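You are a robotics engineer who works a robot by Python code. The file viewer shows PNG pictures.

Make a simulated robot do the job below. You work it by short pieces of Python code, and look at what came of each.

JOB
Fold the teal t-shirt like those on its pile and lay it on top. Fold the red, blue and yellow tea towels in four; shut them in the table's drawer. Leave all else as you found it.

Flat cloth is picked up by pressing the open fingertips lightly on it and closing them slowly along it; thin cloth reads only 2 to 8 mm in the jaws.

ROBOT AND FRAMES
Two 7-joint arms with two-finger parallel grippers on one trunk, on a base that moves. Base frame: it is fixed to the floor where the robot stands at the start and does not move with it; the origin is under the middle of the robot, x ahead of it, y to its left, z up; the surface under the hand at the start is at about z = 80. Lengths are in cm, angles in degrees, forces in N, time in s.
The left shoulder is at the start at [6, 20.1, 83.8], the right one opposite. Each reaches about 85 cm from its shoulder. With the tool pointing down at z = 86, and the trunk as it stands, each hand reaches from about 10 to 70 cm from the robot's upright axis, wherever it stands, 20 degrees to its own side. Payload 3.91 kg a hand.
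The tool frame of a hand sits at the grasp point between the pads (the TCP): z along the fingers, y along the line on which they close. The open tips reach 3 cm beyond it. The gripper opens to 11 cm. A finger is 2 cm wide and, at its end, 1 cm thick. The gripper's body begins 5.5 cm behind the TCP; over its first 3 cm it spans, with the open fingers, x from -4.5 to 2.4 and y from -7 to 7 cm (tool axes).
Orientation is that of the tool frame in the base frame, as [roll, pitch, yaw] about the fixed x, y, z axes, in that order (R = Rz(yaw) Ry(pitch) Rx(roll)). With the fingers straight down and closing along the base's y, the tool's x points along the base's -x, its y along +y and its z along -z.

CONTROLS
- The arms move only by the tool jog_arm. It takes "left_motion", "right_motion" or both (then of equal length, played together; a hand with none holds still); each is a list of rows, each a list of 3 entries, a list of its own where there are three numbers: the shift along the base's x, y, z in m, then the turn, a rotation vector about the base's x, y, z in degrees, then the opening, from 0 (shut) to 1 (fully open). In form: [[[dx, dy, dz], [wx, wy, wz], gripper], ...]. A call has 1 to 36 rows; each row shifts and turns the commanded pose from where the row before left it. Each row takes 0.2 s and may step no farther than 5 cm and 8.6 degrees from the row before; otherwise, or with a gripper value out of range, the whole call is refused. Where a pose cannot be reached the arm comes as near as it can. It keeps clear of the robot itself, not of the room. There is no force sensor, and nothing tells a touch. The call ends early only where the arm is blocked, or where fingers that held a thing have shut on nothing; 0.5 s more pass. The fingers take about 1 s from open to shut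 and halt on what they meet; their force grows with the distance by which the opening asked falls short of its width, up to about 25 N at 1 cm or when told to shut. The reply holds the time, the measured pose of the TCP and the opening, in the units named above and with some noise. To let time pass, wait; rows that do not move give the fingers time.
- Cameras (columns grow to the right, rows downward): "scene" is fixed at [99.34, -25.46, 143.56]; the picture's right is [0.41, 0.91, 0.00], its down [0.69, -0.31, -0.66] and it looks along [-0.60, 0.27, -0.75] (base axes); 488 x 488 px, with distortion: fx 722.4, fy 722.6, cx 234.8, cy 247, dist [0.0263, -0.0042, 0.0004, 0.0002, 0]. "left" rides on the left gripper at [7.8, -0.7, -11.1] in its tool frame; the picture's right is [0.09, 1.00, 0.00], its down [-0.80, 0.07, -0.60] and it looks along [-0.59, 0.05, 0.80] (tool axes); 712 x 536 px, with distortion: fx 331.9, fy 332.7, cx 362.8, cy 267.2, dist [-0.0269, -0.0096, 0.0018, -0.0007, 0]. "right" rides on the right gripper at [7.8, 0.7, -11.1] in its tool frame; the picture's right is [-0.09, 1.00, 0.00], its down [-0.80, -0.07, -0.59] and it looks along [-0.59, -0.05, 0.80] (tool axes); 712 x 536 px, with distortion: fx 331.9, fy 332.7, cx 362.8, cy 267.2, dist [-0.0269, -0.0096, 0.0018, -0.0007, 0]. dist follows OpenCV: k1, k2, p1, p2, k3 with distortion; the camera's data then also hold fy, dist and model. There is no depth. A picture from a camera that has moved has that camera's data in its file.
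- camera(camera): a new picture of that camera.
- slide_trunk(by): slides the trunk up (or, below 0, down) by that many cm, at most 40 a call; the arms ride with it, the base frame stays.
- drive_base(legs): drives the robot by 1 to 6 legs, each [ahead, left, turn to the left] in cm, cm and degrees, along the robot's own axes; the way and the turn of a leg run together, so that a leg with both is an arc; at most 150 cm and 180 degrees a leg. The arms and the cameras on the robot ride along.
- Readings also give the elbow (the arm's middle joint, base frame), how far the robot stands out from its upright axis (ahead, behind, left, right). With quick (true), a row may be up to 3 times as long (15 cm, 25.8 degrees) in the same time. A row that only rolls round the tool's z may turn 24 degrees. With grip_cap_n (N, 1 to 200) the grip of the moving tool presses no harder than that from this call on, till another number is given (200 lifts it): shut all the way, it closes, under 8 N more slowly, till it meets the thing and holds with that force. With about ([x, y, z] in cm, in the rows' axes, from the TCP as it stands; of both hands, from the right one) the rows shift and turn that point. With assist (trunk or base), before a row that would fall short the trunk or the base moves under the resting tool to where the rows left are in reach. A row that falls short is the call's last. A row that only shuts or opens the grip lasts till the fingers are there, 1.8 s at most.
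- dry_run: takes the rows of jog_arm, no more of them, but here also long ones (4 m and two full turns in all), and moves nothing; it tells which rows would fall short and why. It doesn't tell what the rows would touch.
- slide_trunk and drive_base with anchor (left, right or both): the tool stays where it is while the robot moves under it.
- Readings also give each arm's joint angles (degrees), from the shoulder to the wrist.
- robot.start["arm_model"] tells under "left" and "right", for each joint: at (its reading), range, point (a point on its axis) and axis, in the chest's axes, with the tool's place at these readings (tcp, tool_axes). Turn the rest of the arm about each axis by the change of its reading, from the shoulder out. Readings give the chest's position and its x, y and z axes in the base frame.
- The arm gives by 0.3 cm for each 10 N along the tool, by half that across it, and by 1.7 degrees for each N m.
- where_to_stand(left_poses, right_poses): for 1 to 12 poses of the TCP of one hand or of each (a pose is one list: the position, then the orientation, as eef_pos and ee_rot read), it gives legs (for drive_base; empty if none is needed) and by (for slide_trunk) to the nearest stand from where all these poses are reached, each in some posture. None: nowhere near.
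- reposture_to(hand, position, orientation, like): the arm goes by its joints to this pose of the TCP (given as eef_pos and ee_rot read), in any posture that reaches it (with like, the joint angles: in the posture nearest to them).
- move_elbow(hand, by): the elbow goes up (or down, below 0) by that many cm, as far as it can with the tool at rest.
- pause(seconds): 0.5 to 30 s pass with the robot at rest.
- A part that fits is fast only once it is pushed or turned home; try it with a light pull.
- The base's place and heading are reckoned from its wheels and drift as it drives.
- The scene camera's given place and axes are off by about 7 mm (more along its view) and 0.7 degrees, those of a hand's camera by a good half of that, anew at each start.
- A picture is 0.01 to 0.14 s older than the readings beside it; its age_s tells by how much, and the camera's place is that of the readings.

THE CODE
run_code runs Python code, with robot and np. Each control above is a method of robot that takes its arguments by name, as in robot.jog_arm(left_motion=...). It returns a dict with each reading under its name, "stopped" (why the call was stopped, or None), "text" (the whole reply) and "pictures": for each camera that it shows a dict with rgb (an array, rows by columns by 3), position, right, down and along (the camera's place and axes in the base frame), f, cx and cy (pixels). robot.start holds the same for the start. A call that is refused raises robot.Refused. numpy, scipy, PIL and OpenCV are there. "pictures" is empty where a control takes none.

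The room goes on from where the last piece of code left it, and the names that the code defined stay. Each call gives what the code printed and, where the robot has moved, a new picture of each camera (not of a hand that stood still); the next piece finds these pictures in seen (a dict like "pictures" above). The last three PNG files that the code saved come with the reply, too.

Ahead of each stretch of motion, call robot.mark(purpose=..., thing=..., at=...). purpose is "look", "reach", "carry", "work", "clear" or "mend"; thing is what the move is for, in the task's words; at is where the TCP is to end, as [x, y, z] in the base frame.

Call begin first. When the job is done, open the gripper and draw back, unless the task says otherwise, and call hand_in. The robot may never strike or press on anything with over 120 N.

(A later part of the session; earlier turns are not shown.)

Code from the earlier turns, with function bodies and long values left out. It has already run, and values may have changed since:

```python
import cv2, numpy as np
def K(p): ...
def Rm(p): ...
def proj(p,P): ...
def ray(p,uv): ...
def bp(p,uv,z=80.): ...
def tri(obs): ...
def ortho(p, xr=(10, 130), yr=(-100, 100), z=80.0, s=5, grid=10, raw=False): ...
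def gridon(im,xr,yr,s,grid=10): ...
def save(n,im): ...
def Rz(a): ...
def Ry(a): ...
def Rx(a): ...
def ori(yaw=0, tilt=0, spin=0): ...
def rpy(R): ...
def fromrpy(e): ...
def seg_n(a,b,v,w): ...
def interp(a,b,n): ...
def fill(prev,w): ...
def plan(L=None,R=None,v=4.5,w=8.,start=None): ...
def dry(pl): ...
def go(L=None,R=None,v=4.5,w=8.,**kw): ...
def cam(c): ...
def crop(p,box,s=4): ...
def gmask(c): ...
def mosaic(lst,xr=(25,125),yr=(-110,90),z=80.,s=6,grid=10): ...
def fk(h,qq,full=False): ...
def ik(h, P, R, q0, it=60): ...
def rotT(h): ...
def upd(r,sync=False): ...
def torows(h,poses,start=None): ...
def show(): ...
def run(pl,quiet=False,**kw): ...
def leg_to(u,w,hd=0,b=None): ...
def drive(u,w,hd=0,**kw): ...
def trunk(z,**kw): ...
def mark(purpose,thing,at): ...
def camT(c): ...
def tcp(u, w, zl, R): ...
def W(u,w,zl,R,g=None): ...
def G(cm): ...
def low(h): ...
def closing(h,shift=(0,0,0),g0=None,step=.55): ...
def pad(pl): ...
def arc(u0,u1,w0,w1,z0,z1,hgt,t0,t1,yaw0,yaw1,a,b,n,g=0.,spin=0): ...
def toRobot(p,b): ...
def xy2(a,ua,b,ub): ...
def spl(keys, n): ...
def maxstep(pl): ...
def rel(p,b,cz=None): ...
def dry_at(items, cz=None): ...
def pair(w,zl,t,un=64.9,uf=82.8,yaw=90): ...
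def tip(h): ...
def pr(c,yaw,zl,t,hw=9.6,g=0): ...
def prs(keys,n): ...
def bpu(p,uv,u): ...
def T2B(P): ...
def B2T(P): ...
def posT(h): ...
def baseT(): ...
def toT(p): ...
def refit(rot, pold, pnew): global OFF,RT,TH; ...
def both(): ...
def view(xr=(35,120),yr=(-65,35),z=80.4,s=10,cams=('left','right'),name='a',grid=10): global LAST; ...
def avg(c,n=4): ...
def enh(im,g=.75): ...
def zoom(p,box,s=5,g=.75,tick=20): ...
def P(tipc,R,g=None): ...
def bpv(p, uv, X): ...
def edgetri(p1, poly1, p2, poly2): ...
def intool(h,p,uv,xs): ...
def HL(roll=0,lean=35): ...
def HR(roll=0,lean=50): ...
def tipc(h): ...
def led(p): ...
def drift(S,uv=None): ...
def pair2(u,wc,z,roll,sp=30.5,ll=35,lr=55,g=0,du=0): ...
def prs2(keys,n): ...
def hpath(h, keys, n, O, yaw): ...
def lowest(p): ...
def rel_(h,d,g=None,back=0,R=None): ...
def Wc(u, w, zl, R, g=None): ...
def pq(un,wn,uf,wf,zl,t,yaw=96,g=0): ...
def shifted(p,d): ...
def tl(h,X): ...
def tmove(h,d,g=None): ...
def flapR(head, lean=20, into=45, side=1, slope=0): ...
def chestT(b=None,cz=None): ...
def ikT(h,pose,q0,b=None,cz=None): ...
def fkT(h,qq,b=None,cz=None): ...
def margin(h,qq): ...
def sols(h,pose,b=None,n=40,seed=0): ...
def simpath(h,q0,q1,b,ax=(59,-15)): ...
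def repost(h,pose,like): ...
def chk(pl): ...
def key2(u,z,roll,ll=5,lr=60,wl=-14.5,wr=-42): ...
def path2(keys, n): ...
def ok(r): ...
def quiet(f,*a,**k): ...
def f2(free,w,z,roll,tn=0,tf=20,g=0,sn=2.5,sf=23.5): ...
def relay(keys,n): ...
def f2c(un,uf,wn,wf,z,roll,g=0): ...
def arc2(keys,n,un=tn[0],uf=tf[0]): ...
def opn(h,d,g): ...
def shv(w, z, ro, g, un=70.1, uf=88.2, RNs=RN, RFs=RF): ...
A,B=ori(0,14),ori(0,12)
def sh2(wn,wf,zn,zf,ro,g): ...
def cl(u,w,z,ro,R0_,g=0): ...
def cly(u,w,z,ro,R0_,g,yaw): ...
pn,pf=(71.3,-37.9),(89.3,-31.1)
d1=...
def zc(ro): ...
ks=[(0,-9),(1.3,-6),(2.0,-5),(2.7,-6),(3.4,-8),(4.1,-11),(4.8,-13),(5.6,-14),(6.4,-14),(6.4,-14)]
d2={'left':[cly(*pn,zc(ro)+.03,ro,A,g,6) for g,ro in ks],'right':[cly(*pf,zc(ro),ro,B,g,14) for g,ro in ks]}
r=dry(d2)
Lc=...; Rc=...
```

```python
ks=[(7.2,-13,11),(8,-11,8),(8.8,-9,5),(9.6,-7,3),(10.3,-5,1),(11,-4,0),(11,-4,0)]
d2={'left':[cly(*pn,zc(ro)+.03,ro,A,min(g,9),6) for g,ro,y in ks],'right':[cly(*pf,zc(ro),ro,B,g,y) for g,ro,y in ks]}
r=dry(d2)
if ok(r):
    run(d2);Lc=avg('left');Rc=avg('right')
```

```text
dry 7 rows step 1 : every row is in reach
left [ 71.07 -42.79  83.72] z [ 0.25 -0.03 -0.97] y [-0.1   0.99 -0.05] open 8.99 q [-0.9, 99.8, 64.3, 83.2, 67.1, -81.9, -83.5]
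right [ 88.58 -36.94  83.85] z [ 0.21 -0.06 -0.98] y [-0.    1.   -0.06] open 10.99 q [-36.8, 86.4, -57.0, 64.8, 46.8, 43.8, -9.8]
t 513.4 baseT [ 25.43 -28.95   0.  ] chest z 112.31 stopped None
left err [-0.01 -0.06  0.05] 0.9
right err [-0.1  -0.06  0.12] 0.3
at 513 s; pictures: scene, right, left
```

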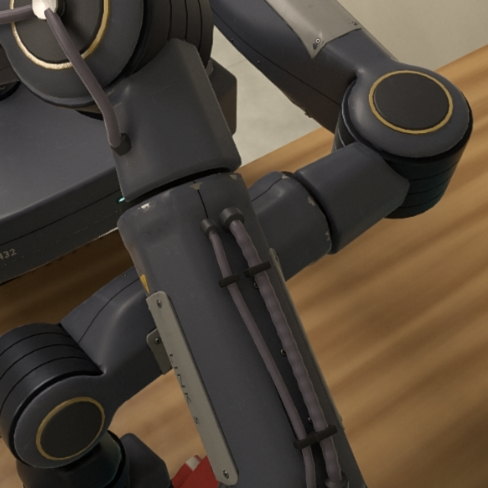

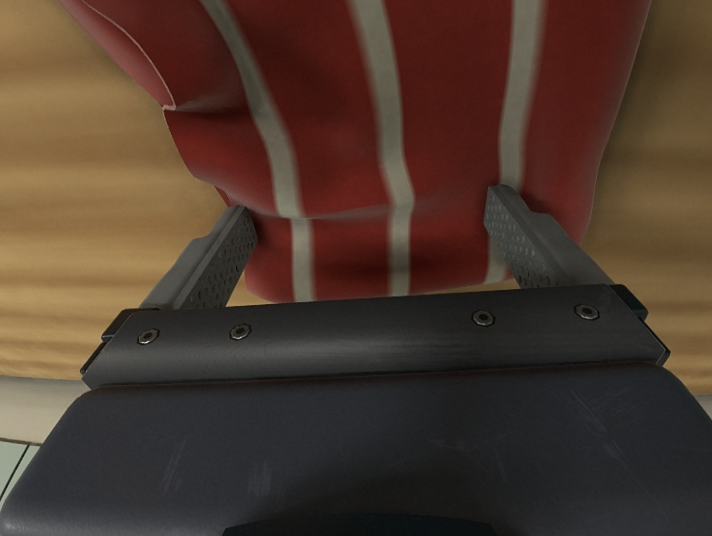

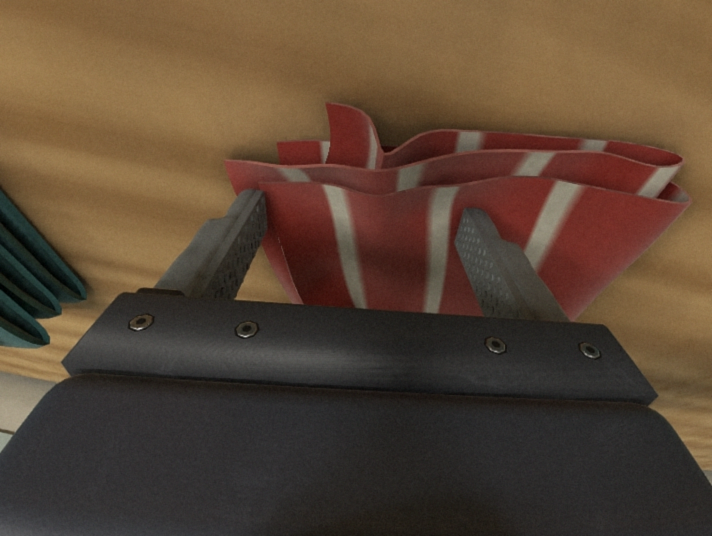

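```python
Lw=[rel_('left',(0,0,4),G(8)),W(66,-30,95,ori(0,20),G(7))]
Rw=[rel_('right',(0,0,4),G(10)),W(84,-43,97,ori(0,-5),G(7))]
pl=plan(Lw,Rw,v=[2,4]);r=dry(pl)
if ok(r):
    mark('clear','red tea towel',Rw[-1][0]);run(pl);Lc=avg('left');Rc=avg('right')
    save('a',np.hstack([ortho(Lc,(60,100),(-55,-20),81,18,5),ortho(Rc,(60,100),(-55,-20),81,18,5)]))
```

```text
dry 7 rows step 1 : every row is in reach
left [ 65.02 -30.06  98.03] z [ 0.34  0.01 -0.94] y [0.   1.   0.01] open 7.0 q [13.0, 79.2, 76.5, 116.7, 78.1, -96.8, -80.6]
right [ 84.22 -43.11 100.17] z [-0.08 -0.   -1.  ] y [-0.  1. -0.] open 7.03 q [-36.3, 68.5, -63.6, 64.1, 37.4, 76.3, -13.9]
t 515.4 baseT [ 25.43 -28.96   0.  ] chest z 112.42 stopped None
left err [ 0.05 -0.06 -0.13] 0.4
right err [-0.04 -0.11  0.09] 0.3
at 515 s; pictures: scene, right, left, a.png
```

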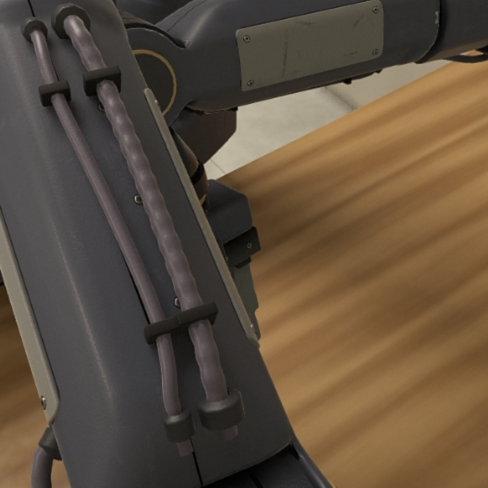

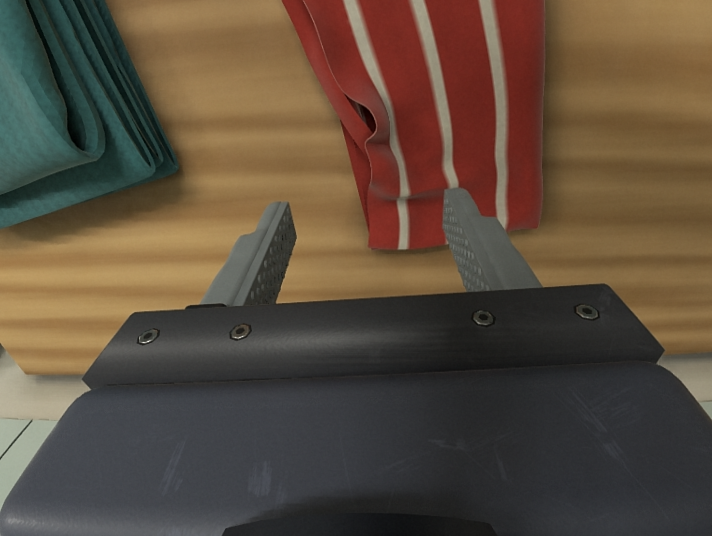

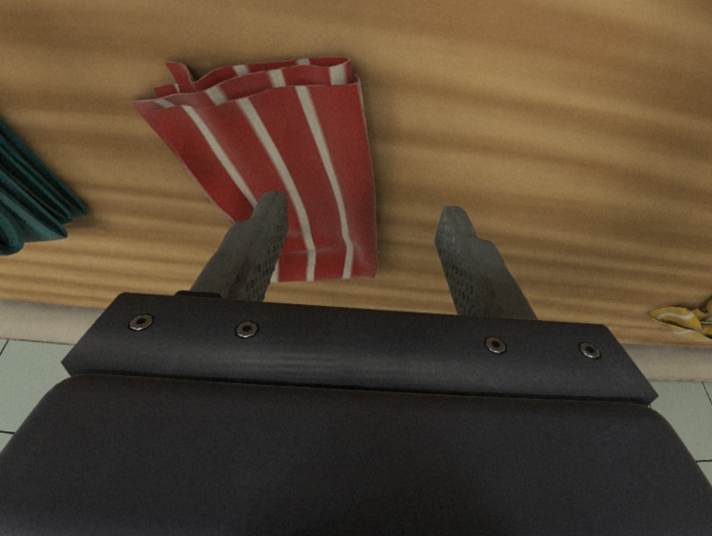

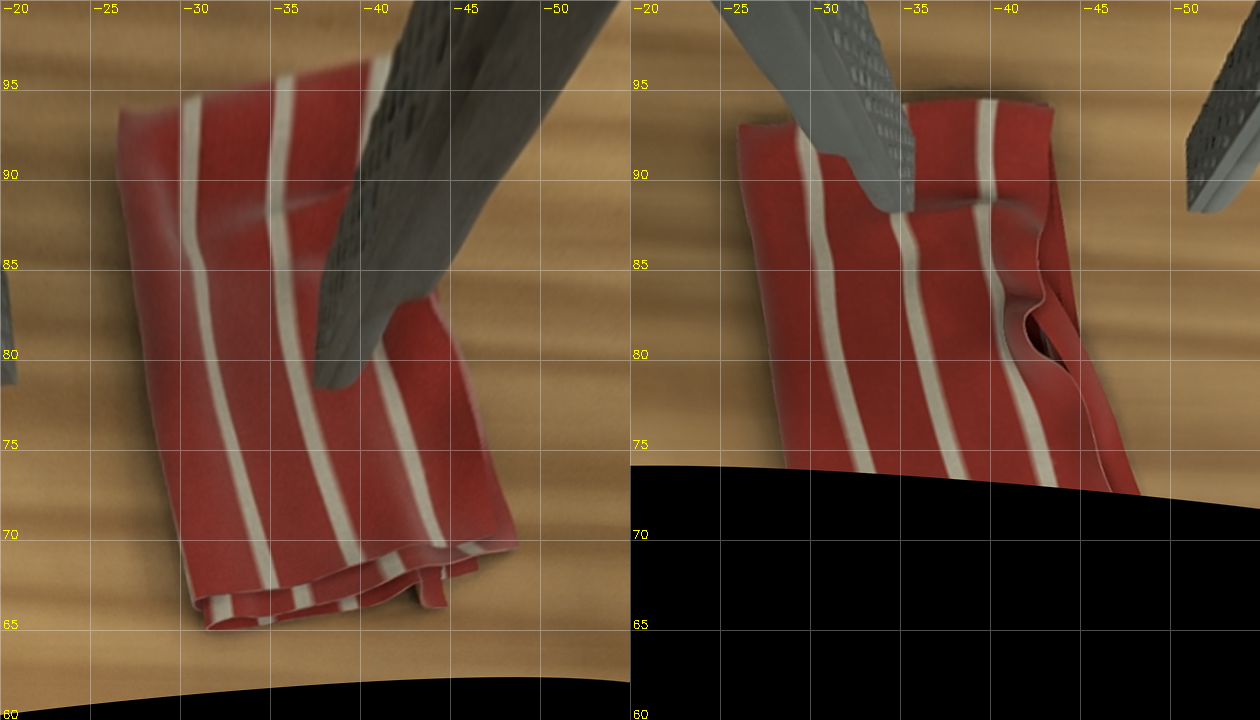

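```python
b=(27,14,0)
Lw=[rel(W(79,43,101,ori(0,8),G(6)),b)];Rw=[rel(W(79,18,101,ori(15,8),G(6)),b)]
pl=plan(Lw,Rw,v=4.5);r=dry(pl)
if ok(r):
    mark('reach','yellow tea towel',(79,43,104));run(pl,quiet=True);drive(*b)
    Lc=avg('left');Rc=avg('right')
    save('a',np.hstack([ortho(Lc,(68,110),(12,54),81,18,5),ortho(Rc,(68,110),(12,54),81,18,5)]))
```

```text
dry 8 rows step 1 : every row is in reach
left [ 79.7   41.94 103.94] z [ 0.14  0.   -0.99] y [0.03 1.   0.01] open 6.09 q [52.3, 66.9, 92.7, 92.7, 92.2, -98.2, -142.3]
right [ 78.94  16.89 104.14] z [ 0.14  0.03 -0.99] y [-0.24  0.97 -0.  ] open 5.95 q [-64.3, 64.7, -61.3, 80.4, 38.5, 61.0, -11.7]
t 521.4 baseT [27.31 14.02 -1.3 ] chest z 112.55 stopped None
at 521 s; pictures: scene, right, left, a.png
```

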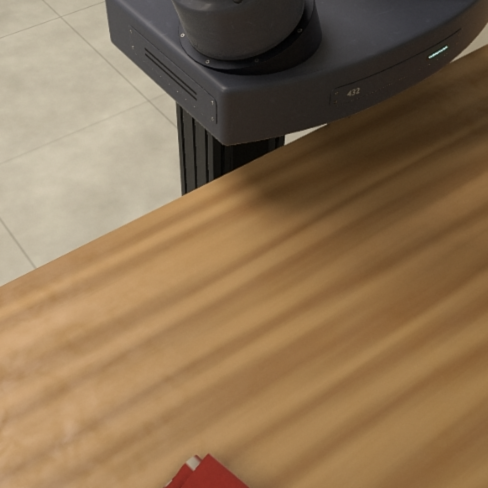

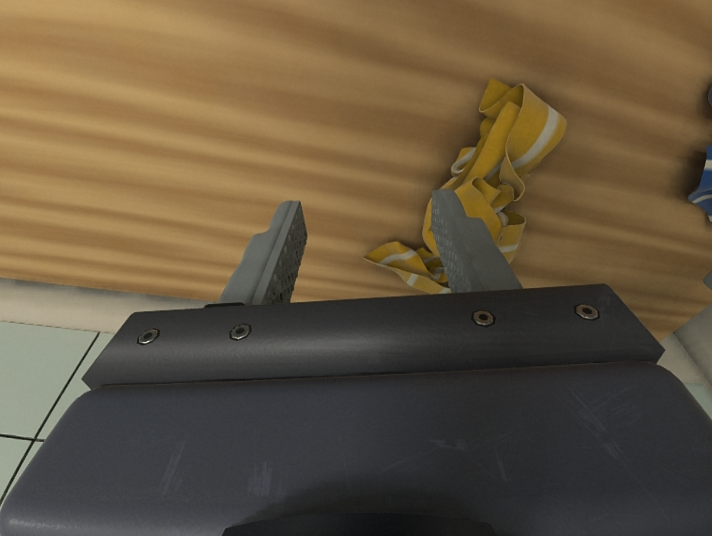

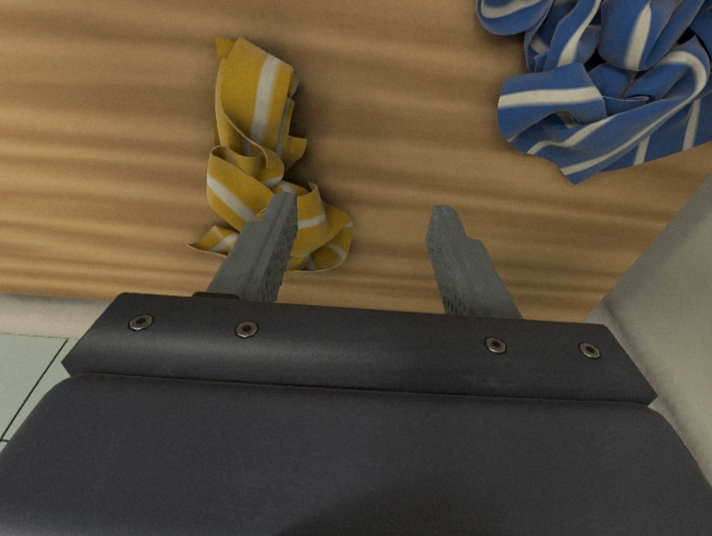

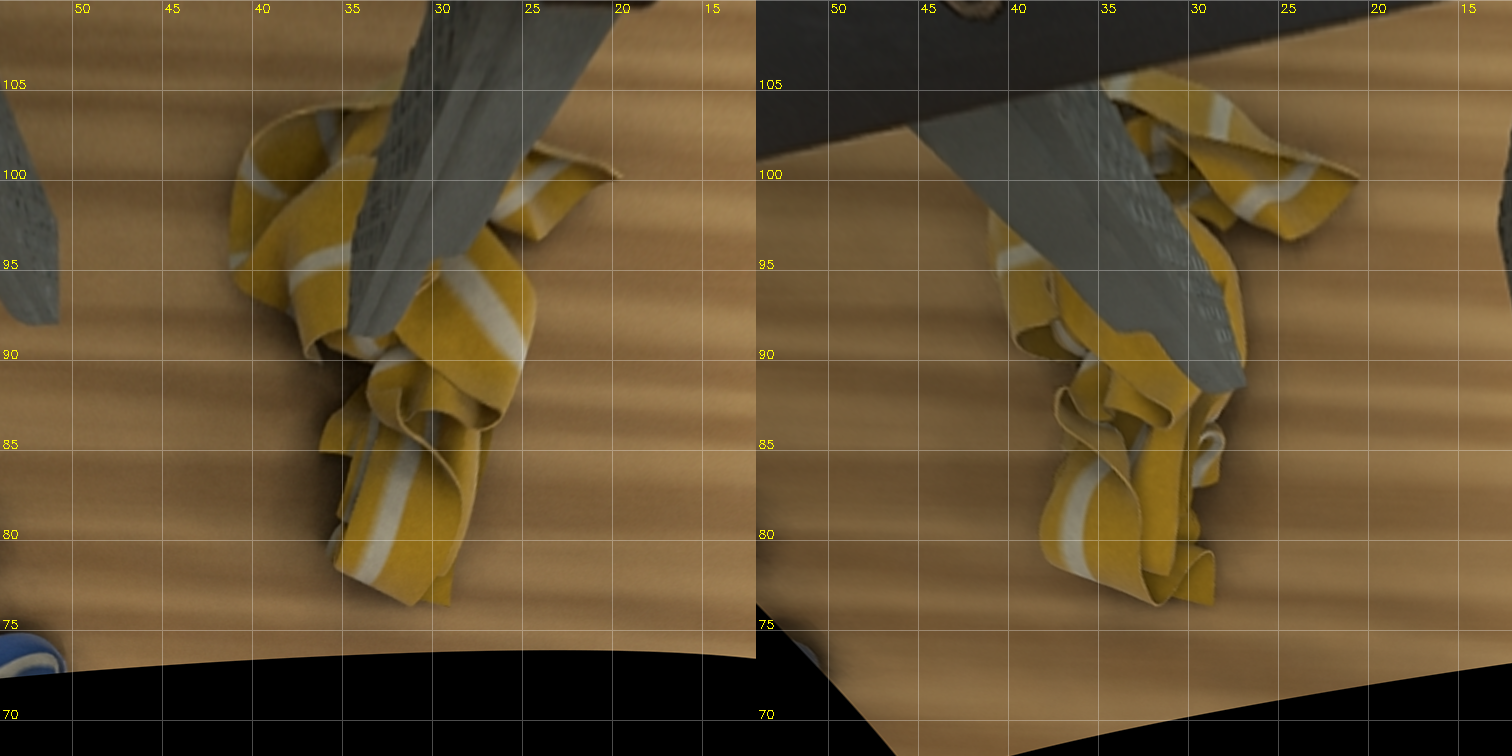

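```python
Lc=avg('left',6);Rc=avg('right',6);S=avg('scene')
save('a',zoom(Lc,(175,20,365,285),4.2,g=.6));save('b',zoom(Rc,(350,65,580,300),4.5,g=.6))
try: print(drift(S))
except Exception as e: print(e)
```

```text
list index out of range
at 521 s; pictures: a.png, b.png
```

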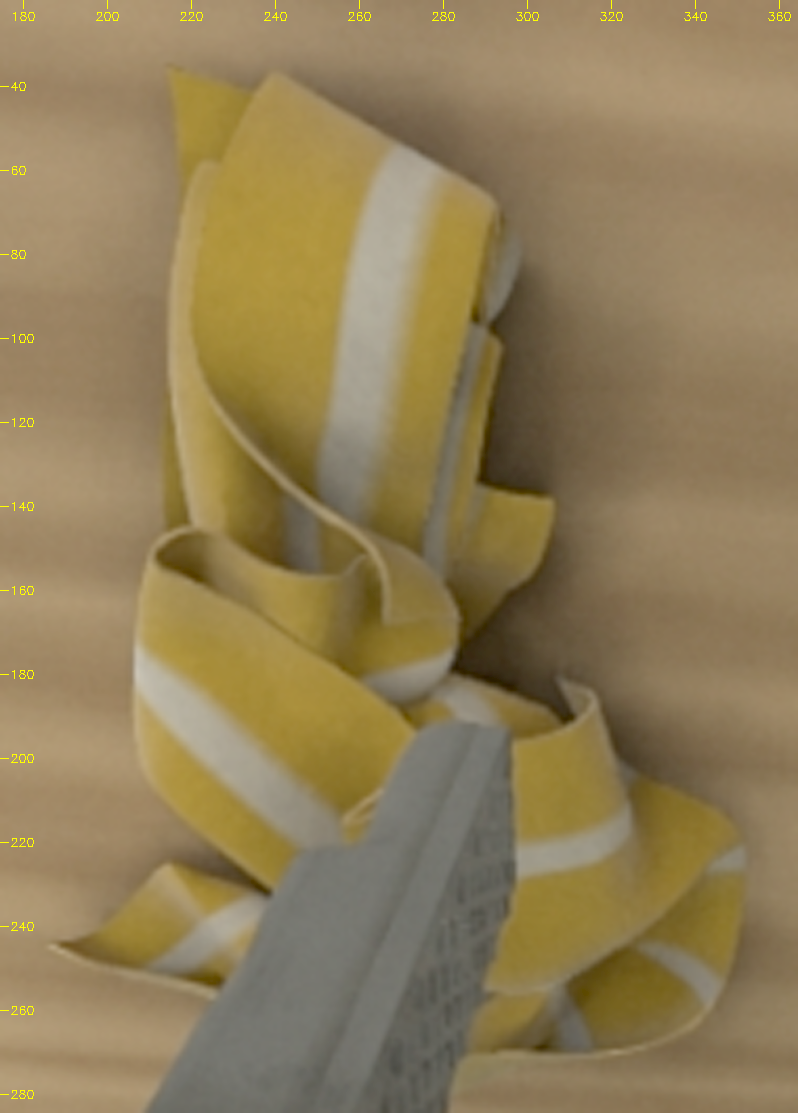

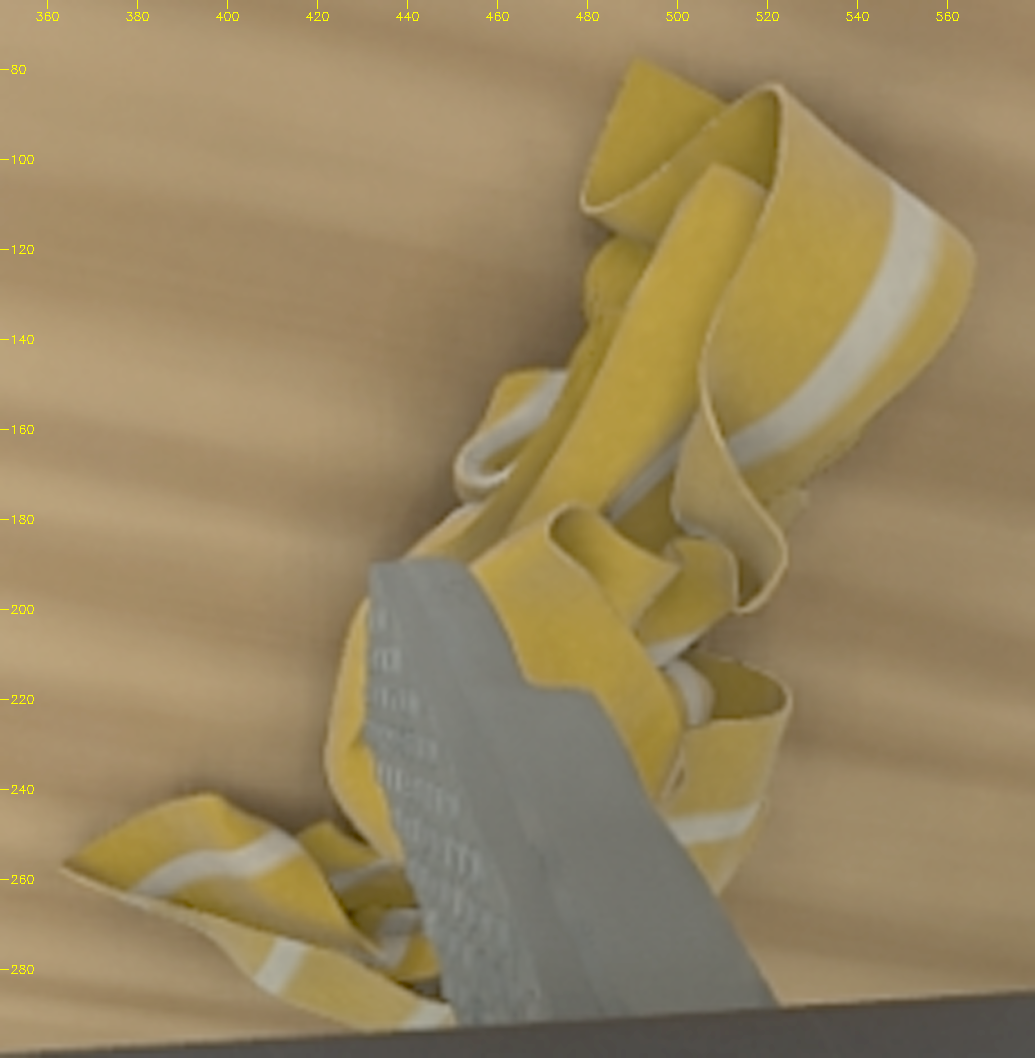

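```python
for n,a,b in [('A',(214,35),(492,78)),('top fold',(240,37),(521,84)),('fold left',(292,67),(565,120)),('B',(186,244),(363,257)),('B long',(215,225),(397,242)),('B stripe1',(213,251),(380,263)),('edge',(266,167),(514,200)),('loop',(218,145),(476,177)),('c3',(308,182),(505,210))]:
    print(n,tri([(Lc,a),(Rc,b)]))
for z in(80.2,81,82,83):print(z,bp(Rc,[(479,110),(512,88),(412,273),(436,278)],z).tolist())
```

```text
A (array([76.38, 28.87, 80.71]), array([0.05, 0.05]))
top fold (array([76.25, 31.35, 81.6 ]), array([0.02, 0.02]))
fold left (array([77.92, 35.84, 83.62]), array([0.11, 0.11]))
B (array([98.93, 20.29, 82.25]), array([0.01, 0.01]))
B long (array([96.37, 24.36, 81.44]), array([0.06, 0.06]))
B stripe1 (array([100.73,  22.95,  81.26]), array([0.08, 0.08]))
edge (array([85.36, 33.31, 86.43]), array([0.01, 0.01]))
loop (array([83.97, 29.01, 85.48]), array([0.02, 0.02]))
c3 (array([89.75, 36.2 , 81.29]), array([0.01, 0.01]))
80.2 [[79.51, 28.98, 80.2], [77.04, 31.34, 80.2], [102.97, 28.22, 80.2], [103.5, 32.06, 80.2]]
81 [[79.28, 28.66, 81.0], [76.87, 30.97, 81.0], [102.18, 27.92, 81.0], [102.7, 31.67, 81.0]]
82 [[78.99, 28.26, 82.0], [76.65, 30.49, 82.0], [101.2, 27.54, 82.0], [101.71, 31.18, 82.0]]
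83 [[78.7, 27.86, 83.0], [76.43, 30.02, 83.0], [100.22, 27.16, 83.0], [100.71, 30.68, 83.0]]
at 521 s; pictures: none, as the robot has not moved
```

```python
def edge_pose(E,head,tilt,spin,s,zlow,g):
    # the lower finger's pad edge stands s cm past E along head; its lowest edge at zlow
    R=ori(head,tilt,spin);d=np.array([np.cos(np.radians(head)),np.sin(np.radians(head)),0]);up=R[:,1]*np.sign(R[2,1])
    pad_=np.array([E[0],E[1],0])+s*d+[0,0,zlow+np.sin(np.radians(tilt))]
    return P(pad_+up*g/2,R,G(g))
E=(97.85,21.95)
for head in (40,50):
    w0=edge_pose(E,head,50,-90,-5,85,4);w1=edge_pose(E,head,50,-90,-1.8,80.15,4);w2=edge_pose(E,head,50,-90,2.7,80.15,4)
    up1=P((92,22,105),ori(55,45,-60),0);up2=P((75,15,135),ori(80,50,-10),0);up3=P((68,10,150),ori(70,60,0),0)
    pl=plan(None,[w0,w1,w2,up1,up2,up3]);r=dry(pl);print(lowest(w2))
```

```text
dry 32 rows step 1 : every row is in reach
80.2
dry 31 rows step 1 : every row is in reach
80.2
at 521 s; pictures: scene
```

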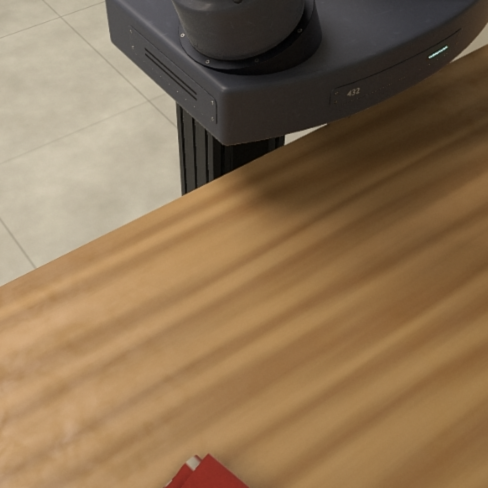

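```python
head=46
w0=edge_pose(E,head,50,-90,-5,85,4);w1=edge_pose(E,head,50,-90,-1.6,80.25,4)
mark('reach','yellow tea towel',edge_pose(E,head,50,-90,2.7,80.15,4)[0])
go(None,[w0,w1],v=[4,2]);Rc=avg('right',6);Lc=avg('left',6)
save('a',zoom(Rc,(240,80,500,320),4,g=.6));save('b',zoom(Lc,(100,180,300,300),6,g=.6))
```

```text
left [ 79.69  41.89 103.97] z [ 0.14  0.   -0.99] y [0.03 1.   0.01] open 6.09 q [52.4, 66.9, 92.8, 92.9, 92.3, -98.2, -142.2]
right [96.04 20.03 84.52] z [ 0.53  0.55 -0.64] y [0.45 0.46 0.77] open 3.95 q [-24.1, 84.0, -26.0, 61.2, 102.8, 26.7, -27.5]
t 524.6 baseT [27.31 14.02 -1.3 ] chest z 112.57 stopped None
right err [ 0.01 -0.04  0.04] 0.1
at 525 s; pictures: scene, right, a.png, b.png
```

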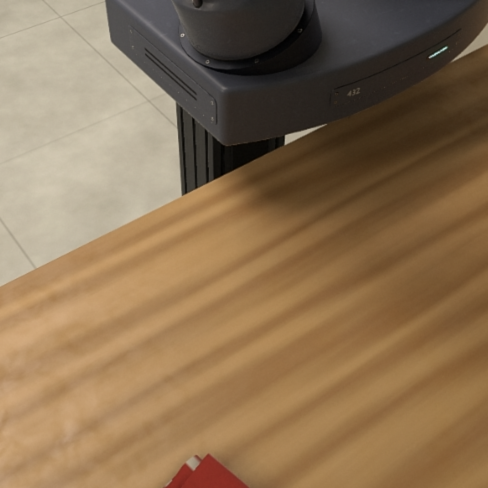

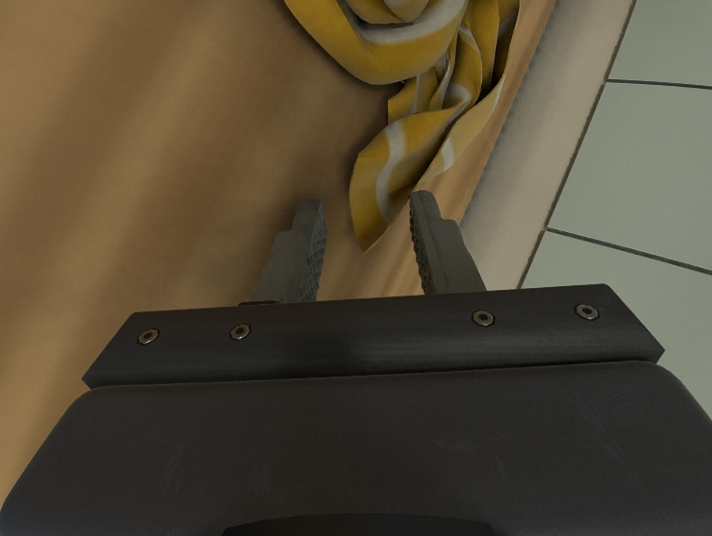

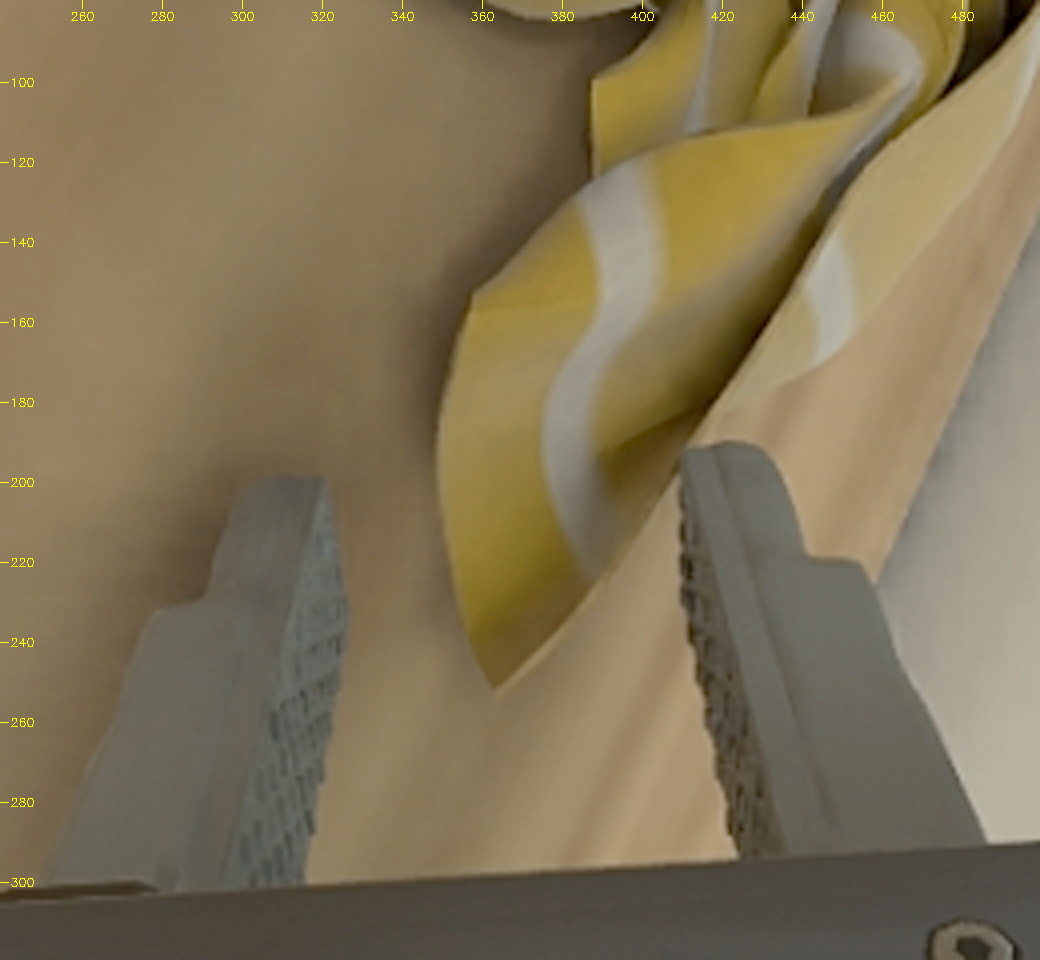

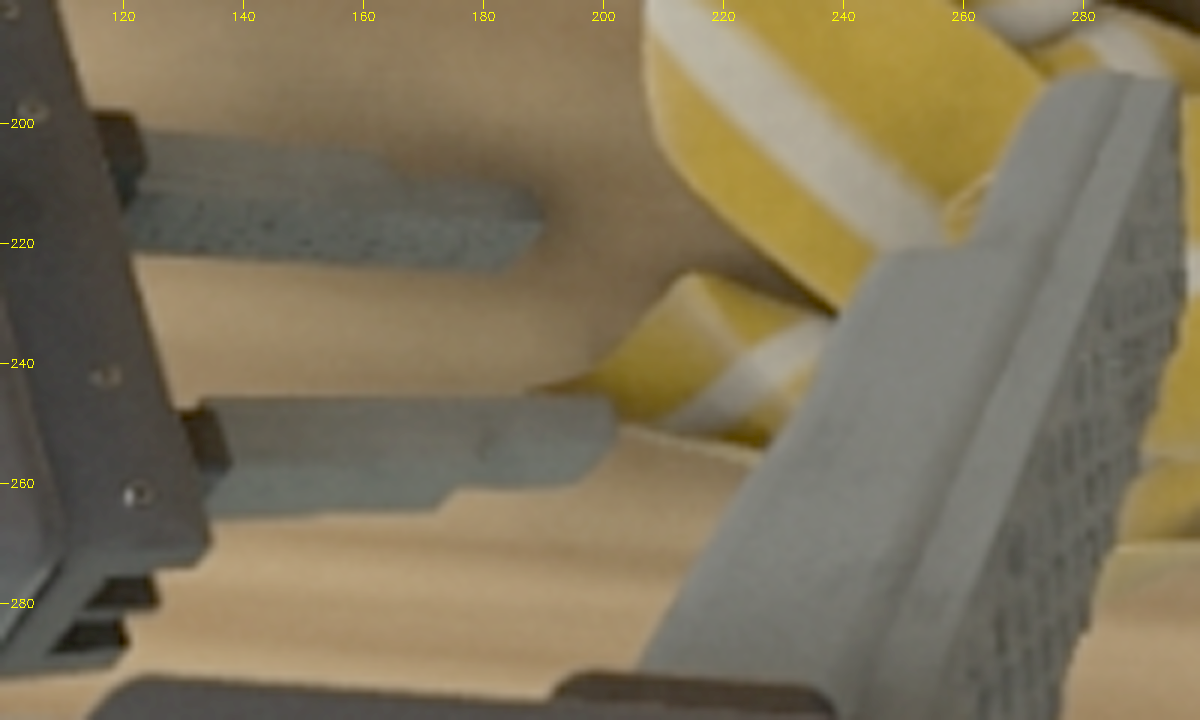

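```python
print('B',tri([(Lc,(186,244)),(Rc,(364,252))]),'kink',tri([(Lc,(215,225)),(Rc,(358,153))]),'s1',tri([(Lc,(213,251)),(Rc,(392,222))]))
Le=[np.array(a)*(1-t)+np.array(b)*t for a,b in (((186,244),(198,241)),((198,241),(215,225))) for t in np.linspace(0,1,15)]
for uv in [(357,236),(352,220),(349,200),(351,178)]:
    c=sorted([tri([(Lc,tuple(p)),(Rc,uv)]) for p in Le],key=lambda x:x[1][0])[0];print(uv,c,tl('right',c[0]))
```

```text
B (array([98.51, 20.54, 82.74]), array([0.04, 0.04])) kink (array([96.02, 24.52, 81.91]), array([0.09, 0.09])) s1 (array([100.61,  22.97,  81.93]), array([0.33, 0.33]))
(357, 236) (array([98.97, 21.2 , 81.64]), array([0., 0.])) [-1.3 -0.4  4.1]
(352, 220) (array([98.7 , 21.89, 81.11]), array([0., 0.])) [-0.6 -0.6  4.6]
(349, 200) (array([97.93, 22.7 , 81.04]), array([0.02, 0.02])) [ 0.5 -0.6  4.7]
(351, 178) (array([96.99, 23.55, 81.43]), array([0.04, 0.04])) [ 1.8 -0.3  4.4]
at 525 s; pictures: none, as the robot has not moved
```

```python
E=(98.4,21.5);head=56
w1=edge_pose(E,head,45,-90,-1.2,80.06,4);w2=edge_pose(E,head,45,-90,1.2,80.04,4);w3=edge_pose(E,head,48,-90,2.8,80.1,4)
pl=plan(None,[w1,w2,w3],v=.7,w=4);r=dry(pl)
if ok(r):
    run(pl);Rc=avg('right',6);Lc=avg('left',6)
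    save('a',zoom(Rc,(240,80,500,320),4,g=.6));save('b',zoom(Lc,(120,190,300,300),6,g=.6))
```

```text
dry 10 rows step 1 : every row is in reach
left [ 79.7   41.9  103.96] z [ 0.14  0.   -0.99] y [0.03 1.   0.01] open 6.09 q [52.4, 66.9, 92.8, 92.9, 92.3, -98.2, -142.2]
right [99.54 23.1  84.36] z [ 0.41  0.61 -0.67] y [0.38 0.56 0.74] open 3.95 q [-22.1, 94.5, -35.2, 36.0, 79.6, 38.2, 1.0]
t 527.1 baseT [27.31 14.02 -1.3 ] chest z 112.57 stopped None
right err [0.08 0.01 0.02] 0.3
at 527 s; pictures: scene, right, a.png, b.png
```

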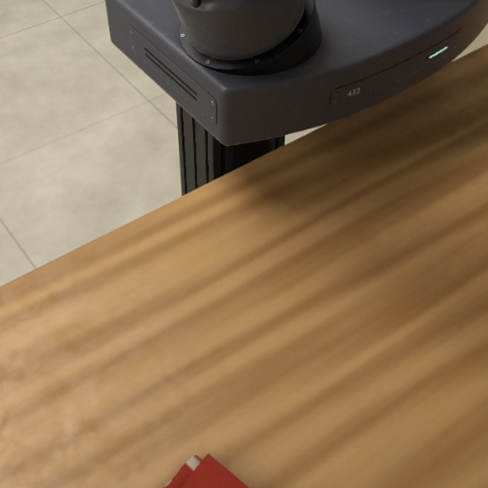

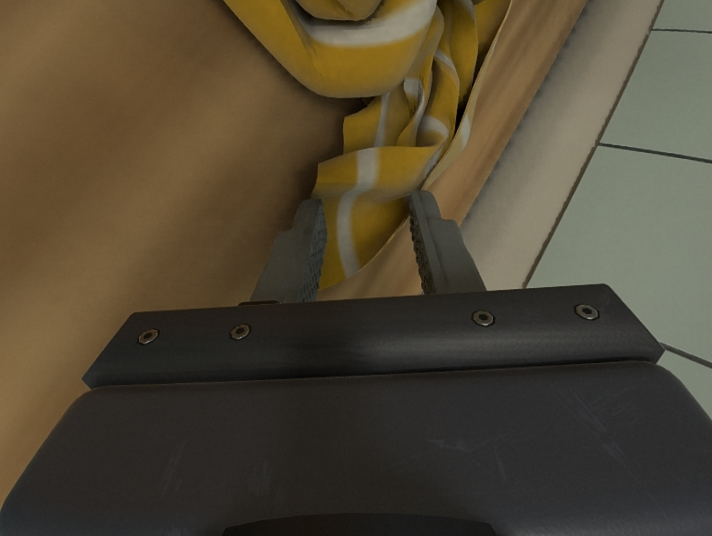

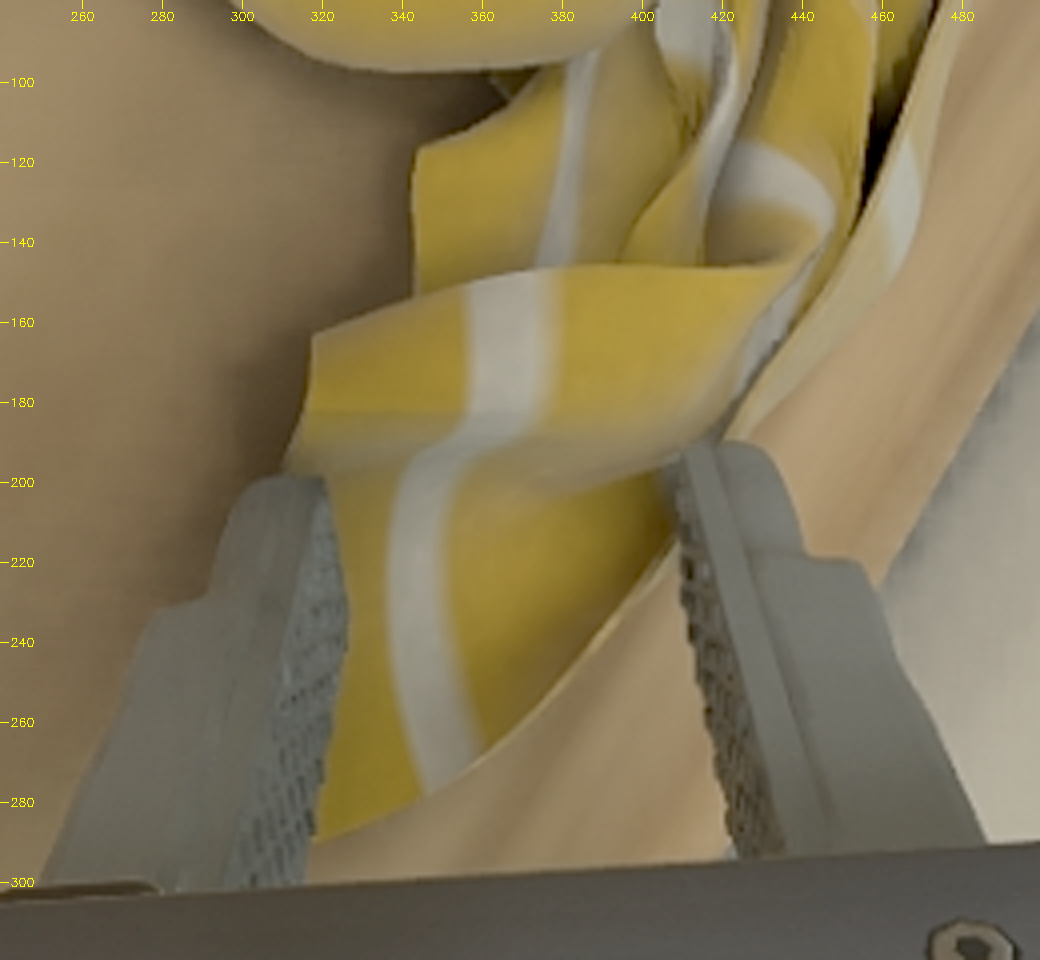

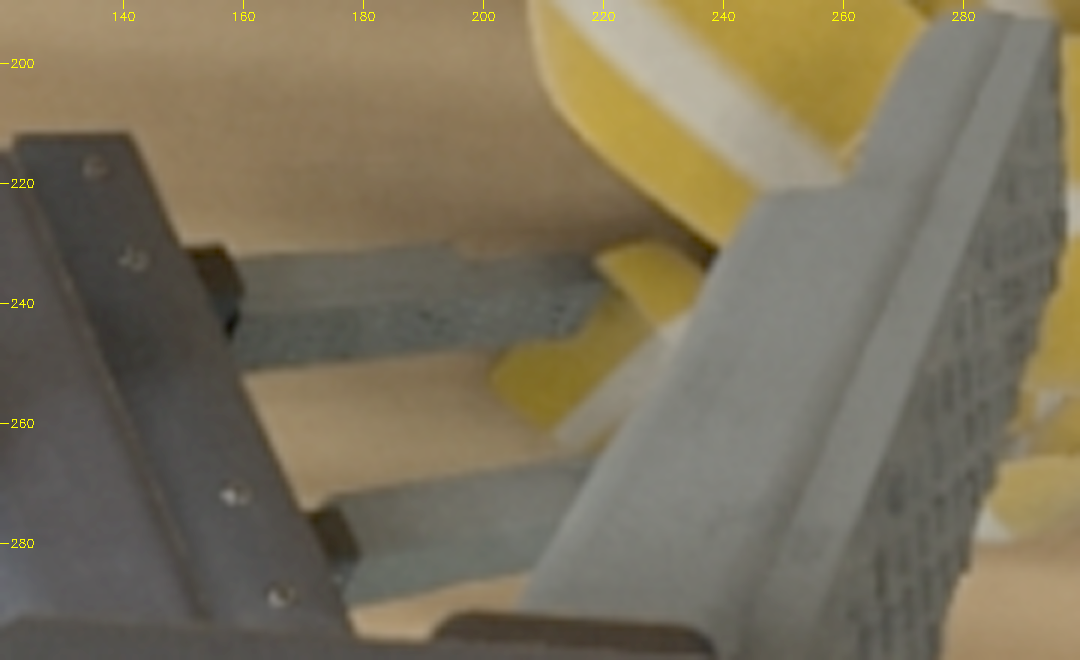

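```python
for n,a,b in [('B',(201,253),(314,291)),('s1',(213,264),(353,275)),('kink',(228,230),(317,163)),('edge',(219,233),(311,197))]:
    X=tri([(Lc,a),(Rc,b)]);print(n,X,tl('right',X[0]))
save('a',zoom(Rc,(280,100,500,310),5,g=.5));save('b',zoom(Lc,(180,210,360,300),6,g=.5))
```

```text
B (array([101.5 ,  21.04,  81.21]), array([0.11, 0.11])) [-2.8 -2.7  1.7]
s1 (array([102.42,  22.75,  82.2 ]), array([0.05, 0.05])) [-2.6 -0.7  2.4]
kink (array([97.25, 25.69, 81.31]), array([0.12, 0.12])) [ 3.4 -1.7  2.7]
edge (array([97.86, 24.41, 81.34]), array([0.18, 0.18])) [ 2.1 -2.1  2.1]
at 527 s; pictures: a.png, b.png
```

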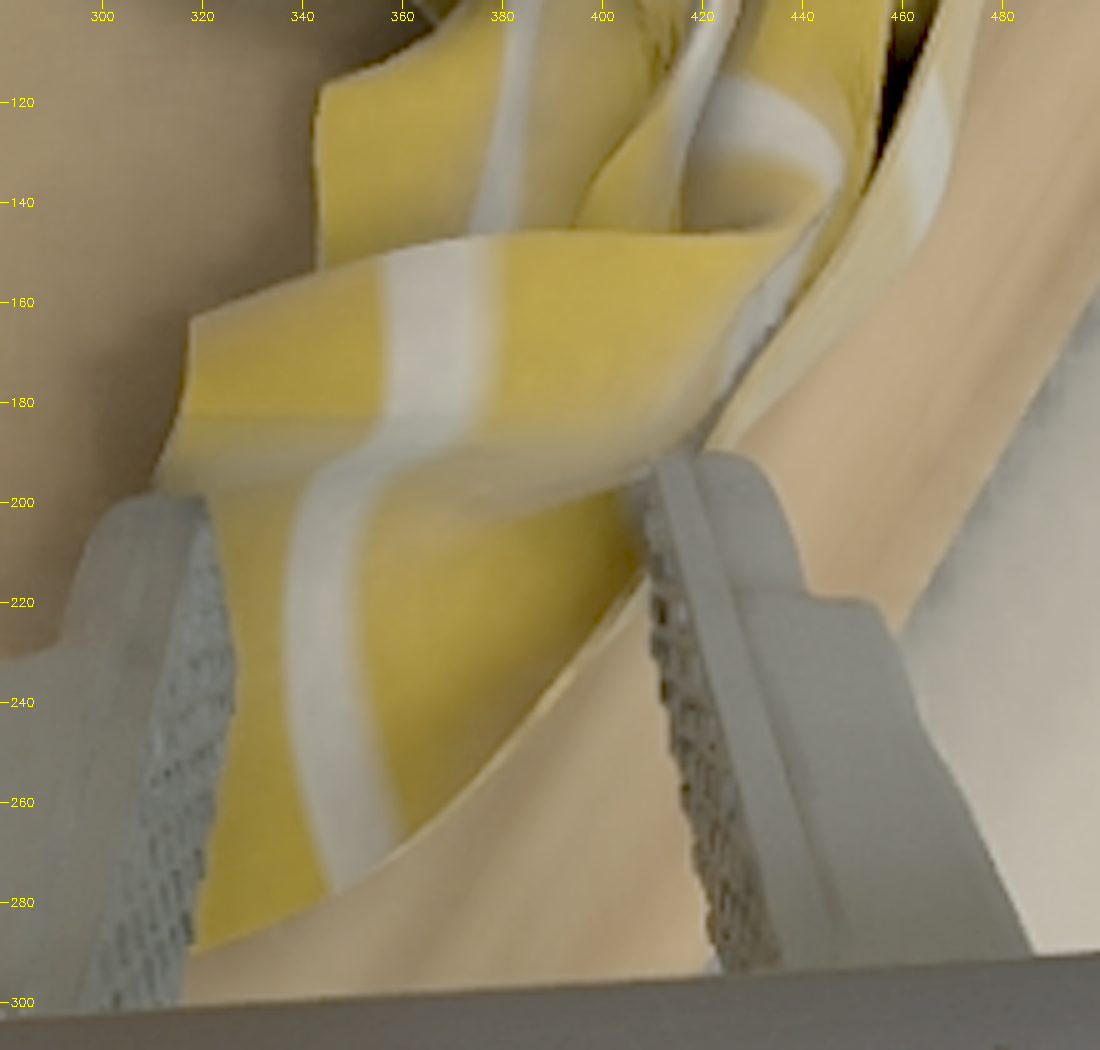

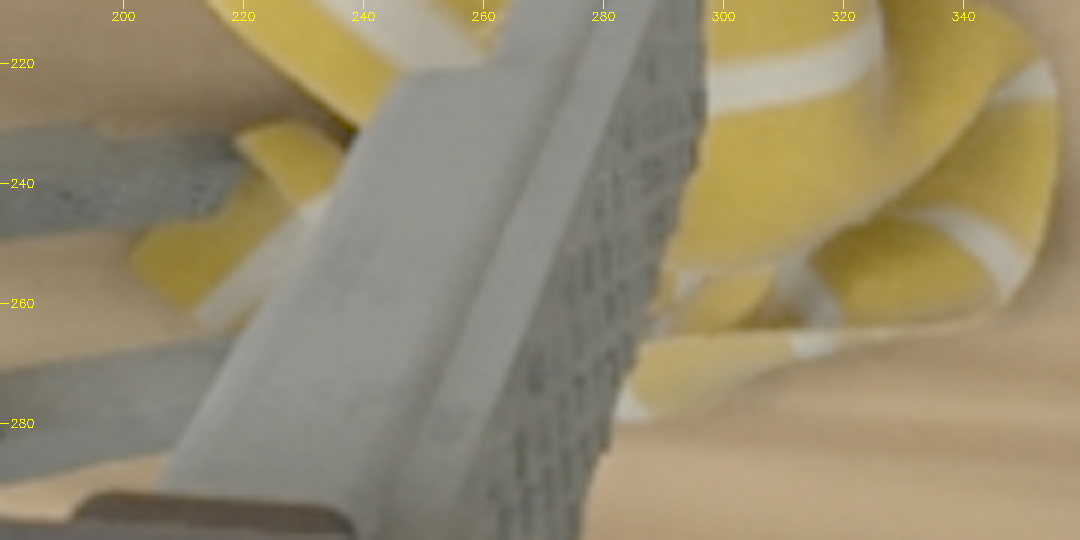

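```python
RY=ori(56,50,0)
w0=rel_('right',(0,0,1.5),G(4),2.5);w1=P((99,21,86),ori(56,50,-45),G(4.5));w2=Wc(100.6,22.5,84,RY,G(4.8));w3=Wc(101.6,24.3,80.1,RY,G(4.8))
pl=plan(None,[w0,w1,w2],v=2.5,w=20 );r=dry({'right':pl['right']+[list(w3)]});print(maxstep(pl),min(lowest(p) for p in pl['right']),lowest(w3))
```

```text
dry 9 rows step 1 : every row is in reach
{'right': (np.float64(1.8), np.float64(15.0))} 81.7 80.1
at 527 s; pictures: scene
```

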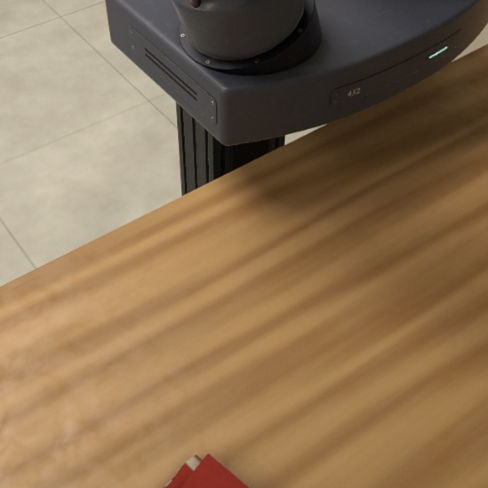

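```python
pl=plan(None,[w0,w1,w2],v=2.5,w=8);mark('mend','yellow tea towel',w3[0]);run(pl);Rc=avg('right',6);Lc=avg('left',6)
save('a',zoom(Rc,(240,60,500,310),4,g=.55));save('b',zoom(Lc,(120,190,300,300),6,g=.6))
```

```text
left [ 79.7   41.89 103.96] z [ 0.14  0.   -0.99] y [0.03 1.   0.01] open 6.09 q [52.4, 66.8, 92.8, 92.9, 92.3, -98.2, -142.2]
right [99.72 21.15 86.7 ] z [ 0.43  0.64 -0.64] y [-0.83  0.56  0.  ] open 4.65 q [-20.1, 89.0, -29.2, 41.5, 78.1, 37.9, -95.0]
t 530.4 baseT [27.31 14.02 -1.3 ] chest z 112.55 stopped None
right err [0.05 0.02 0.01] 0.2
at 530 s; pictures: scene, right, a.png, b.png
```

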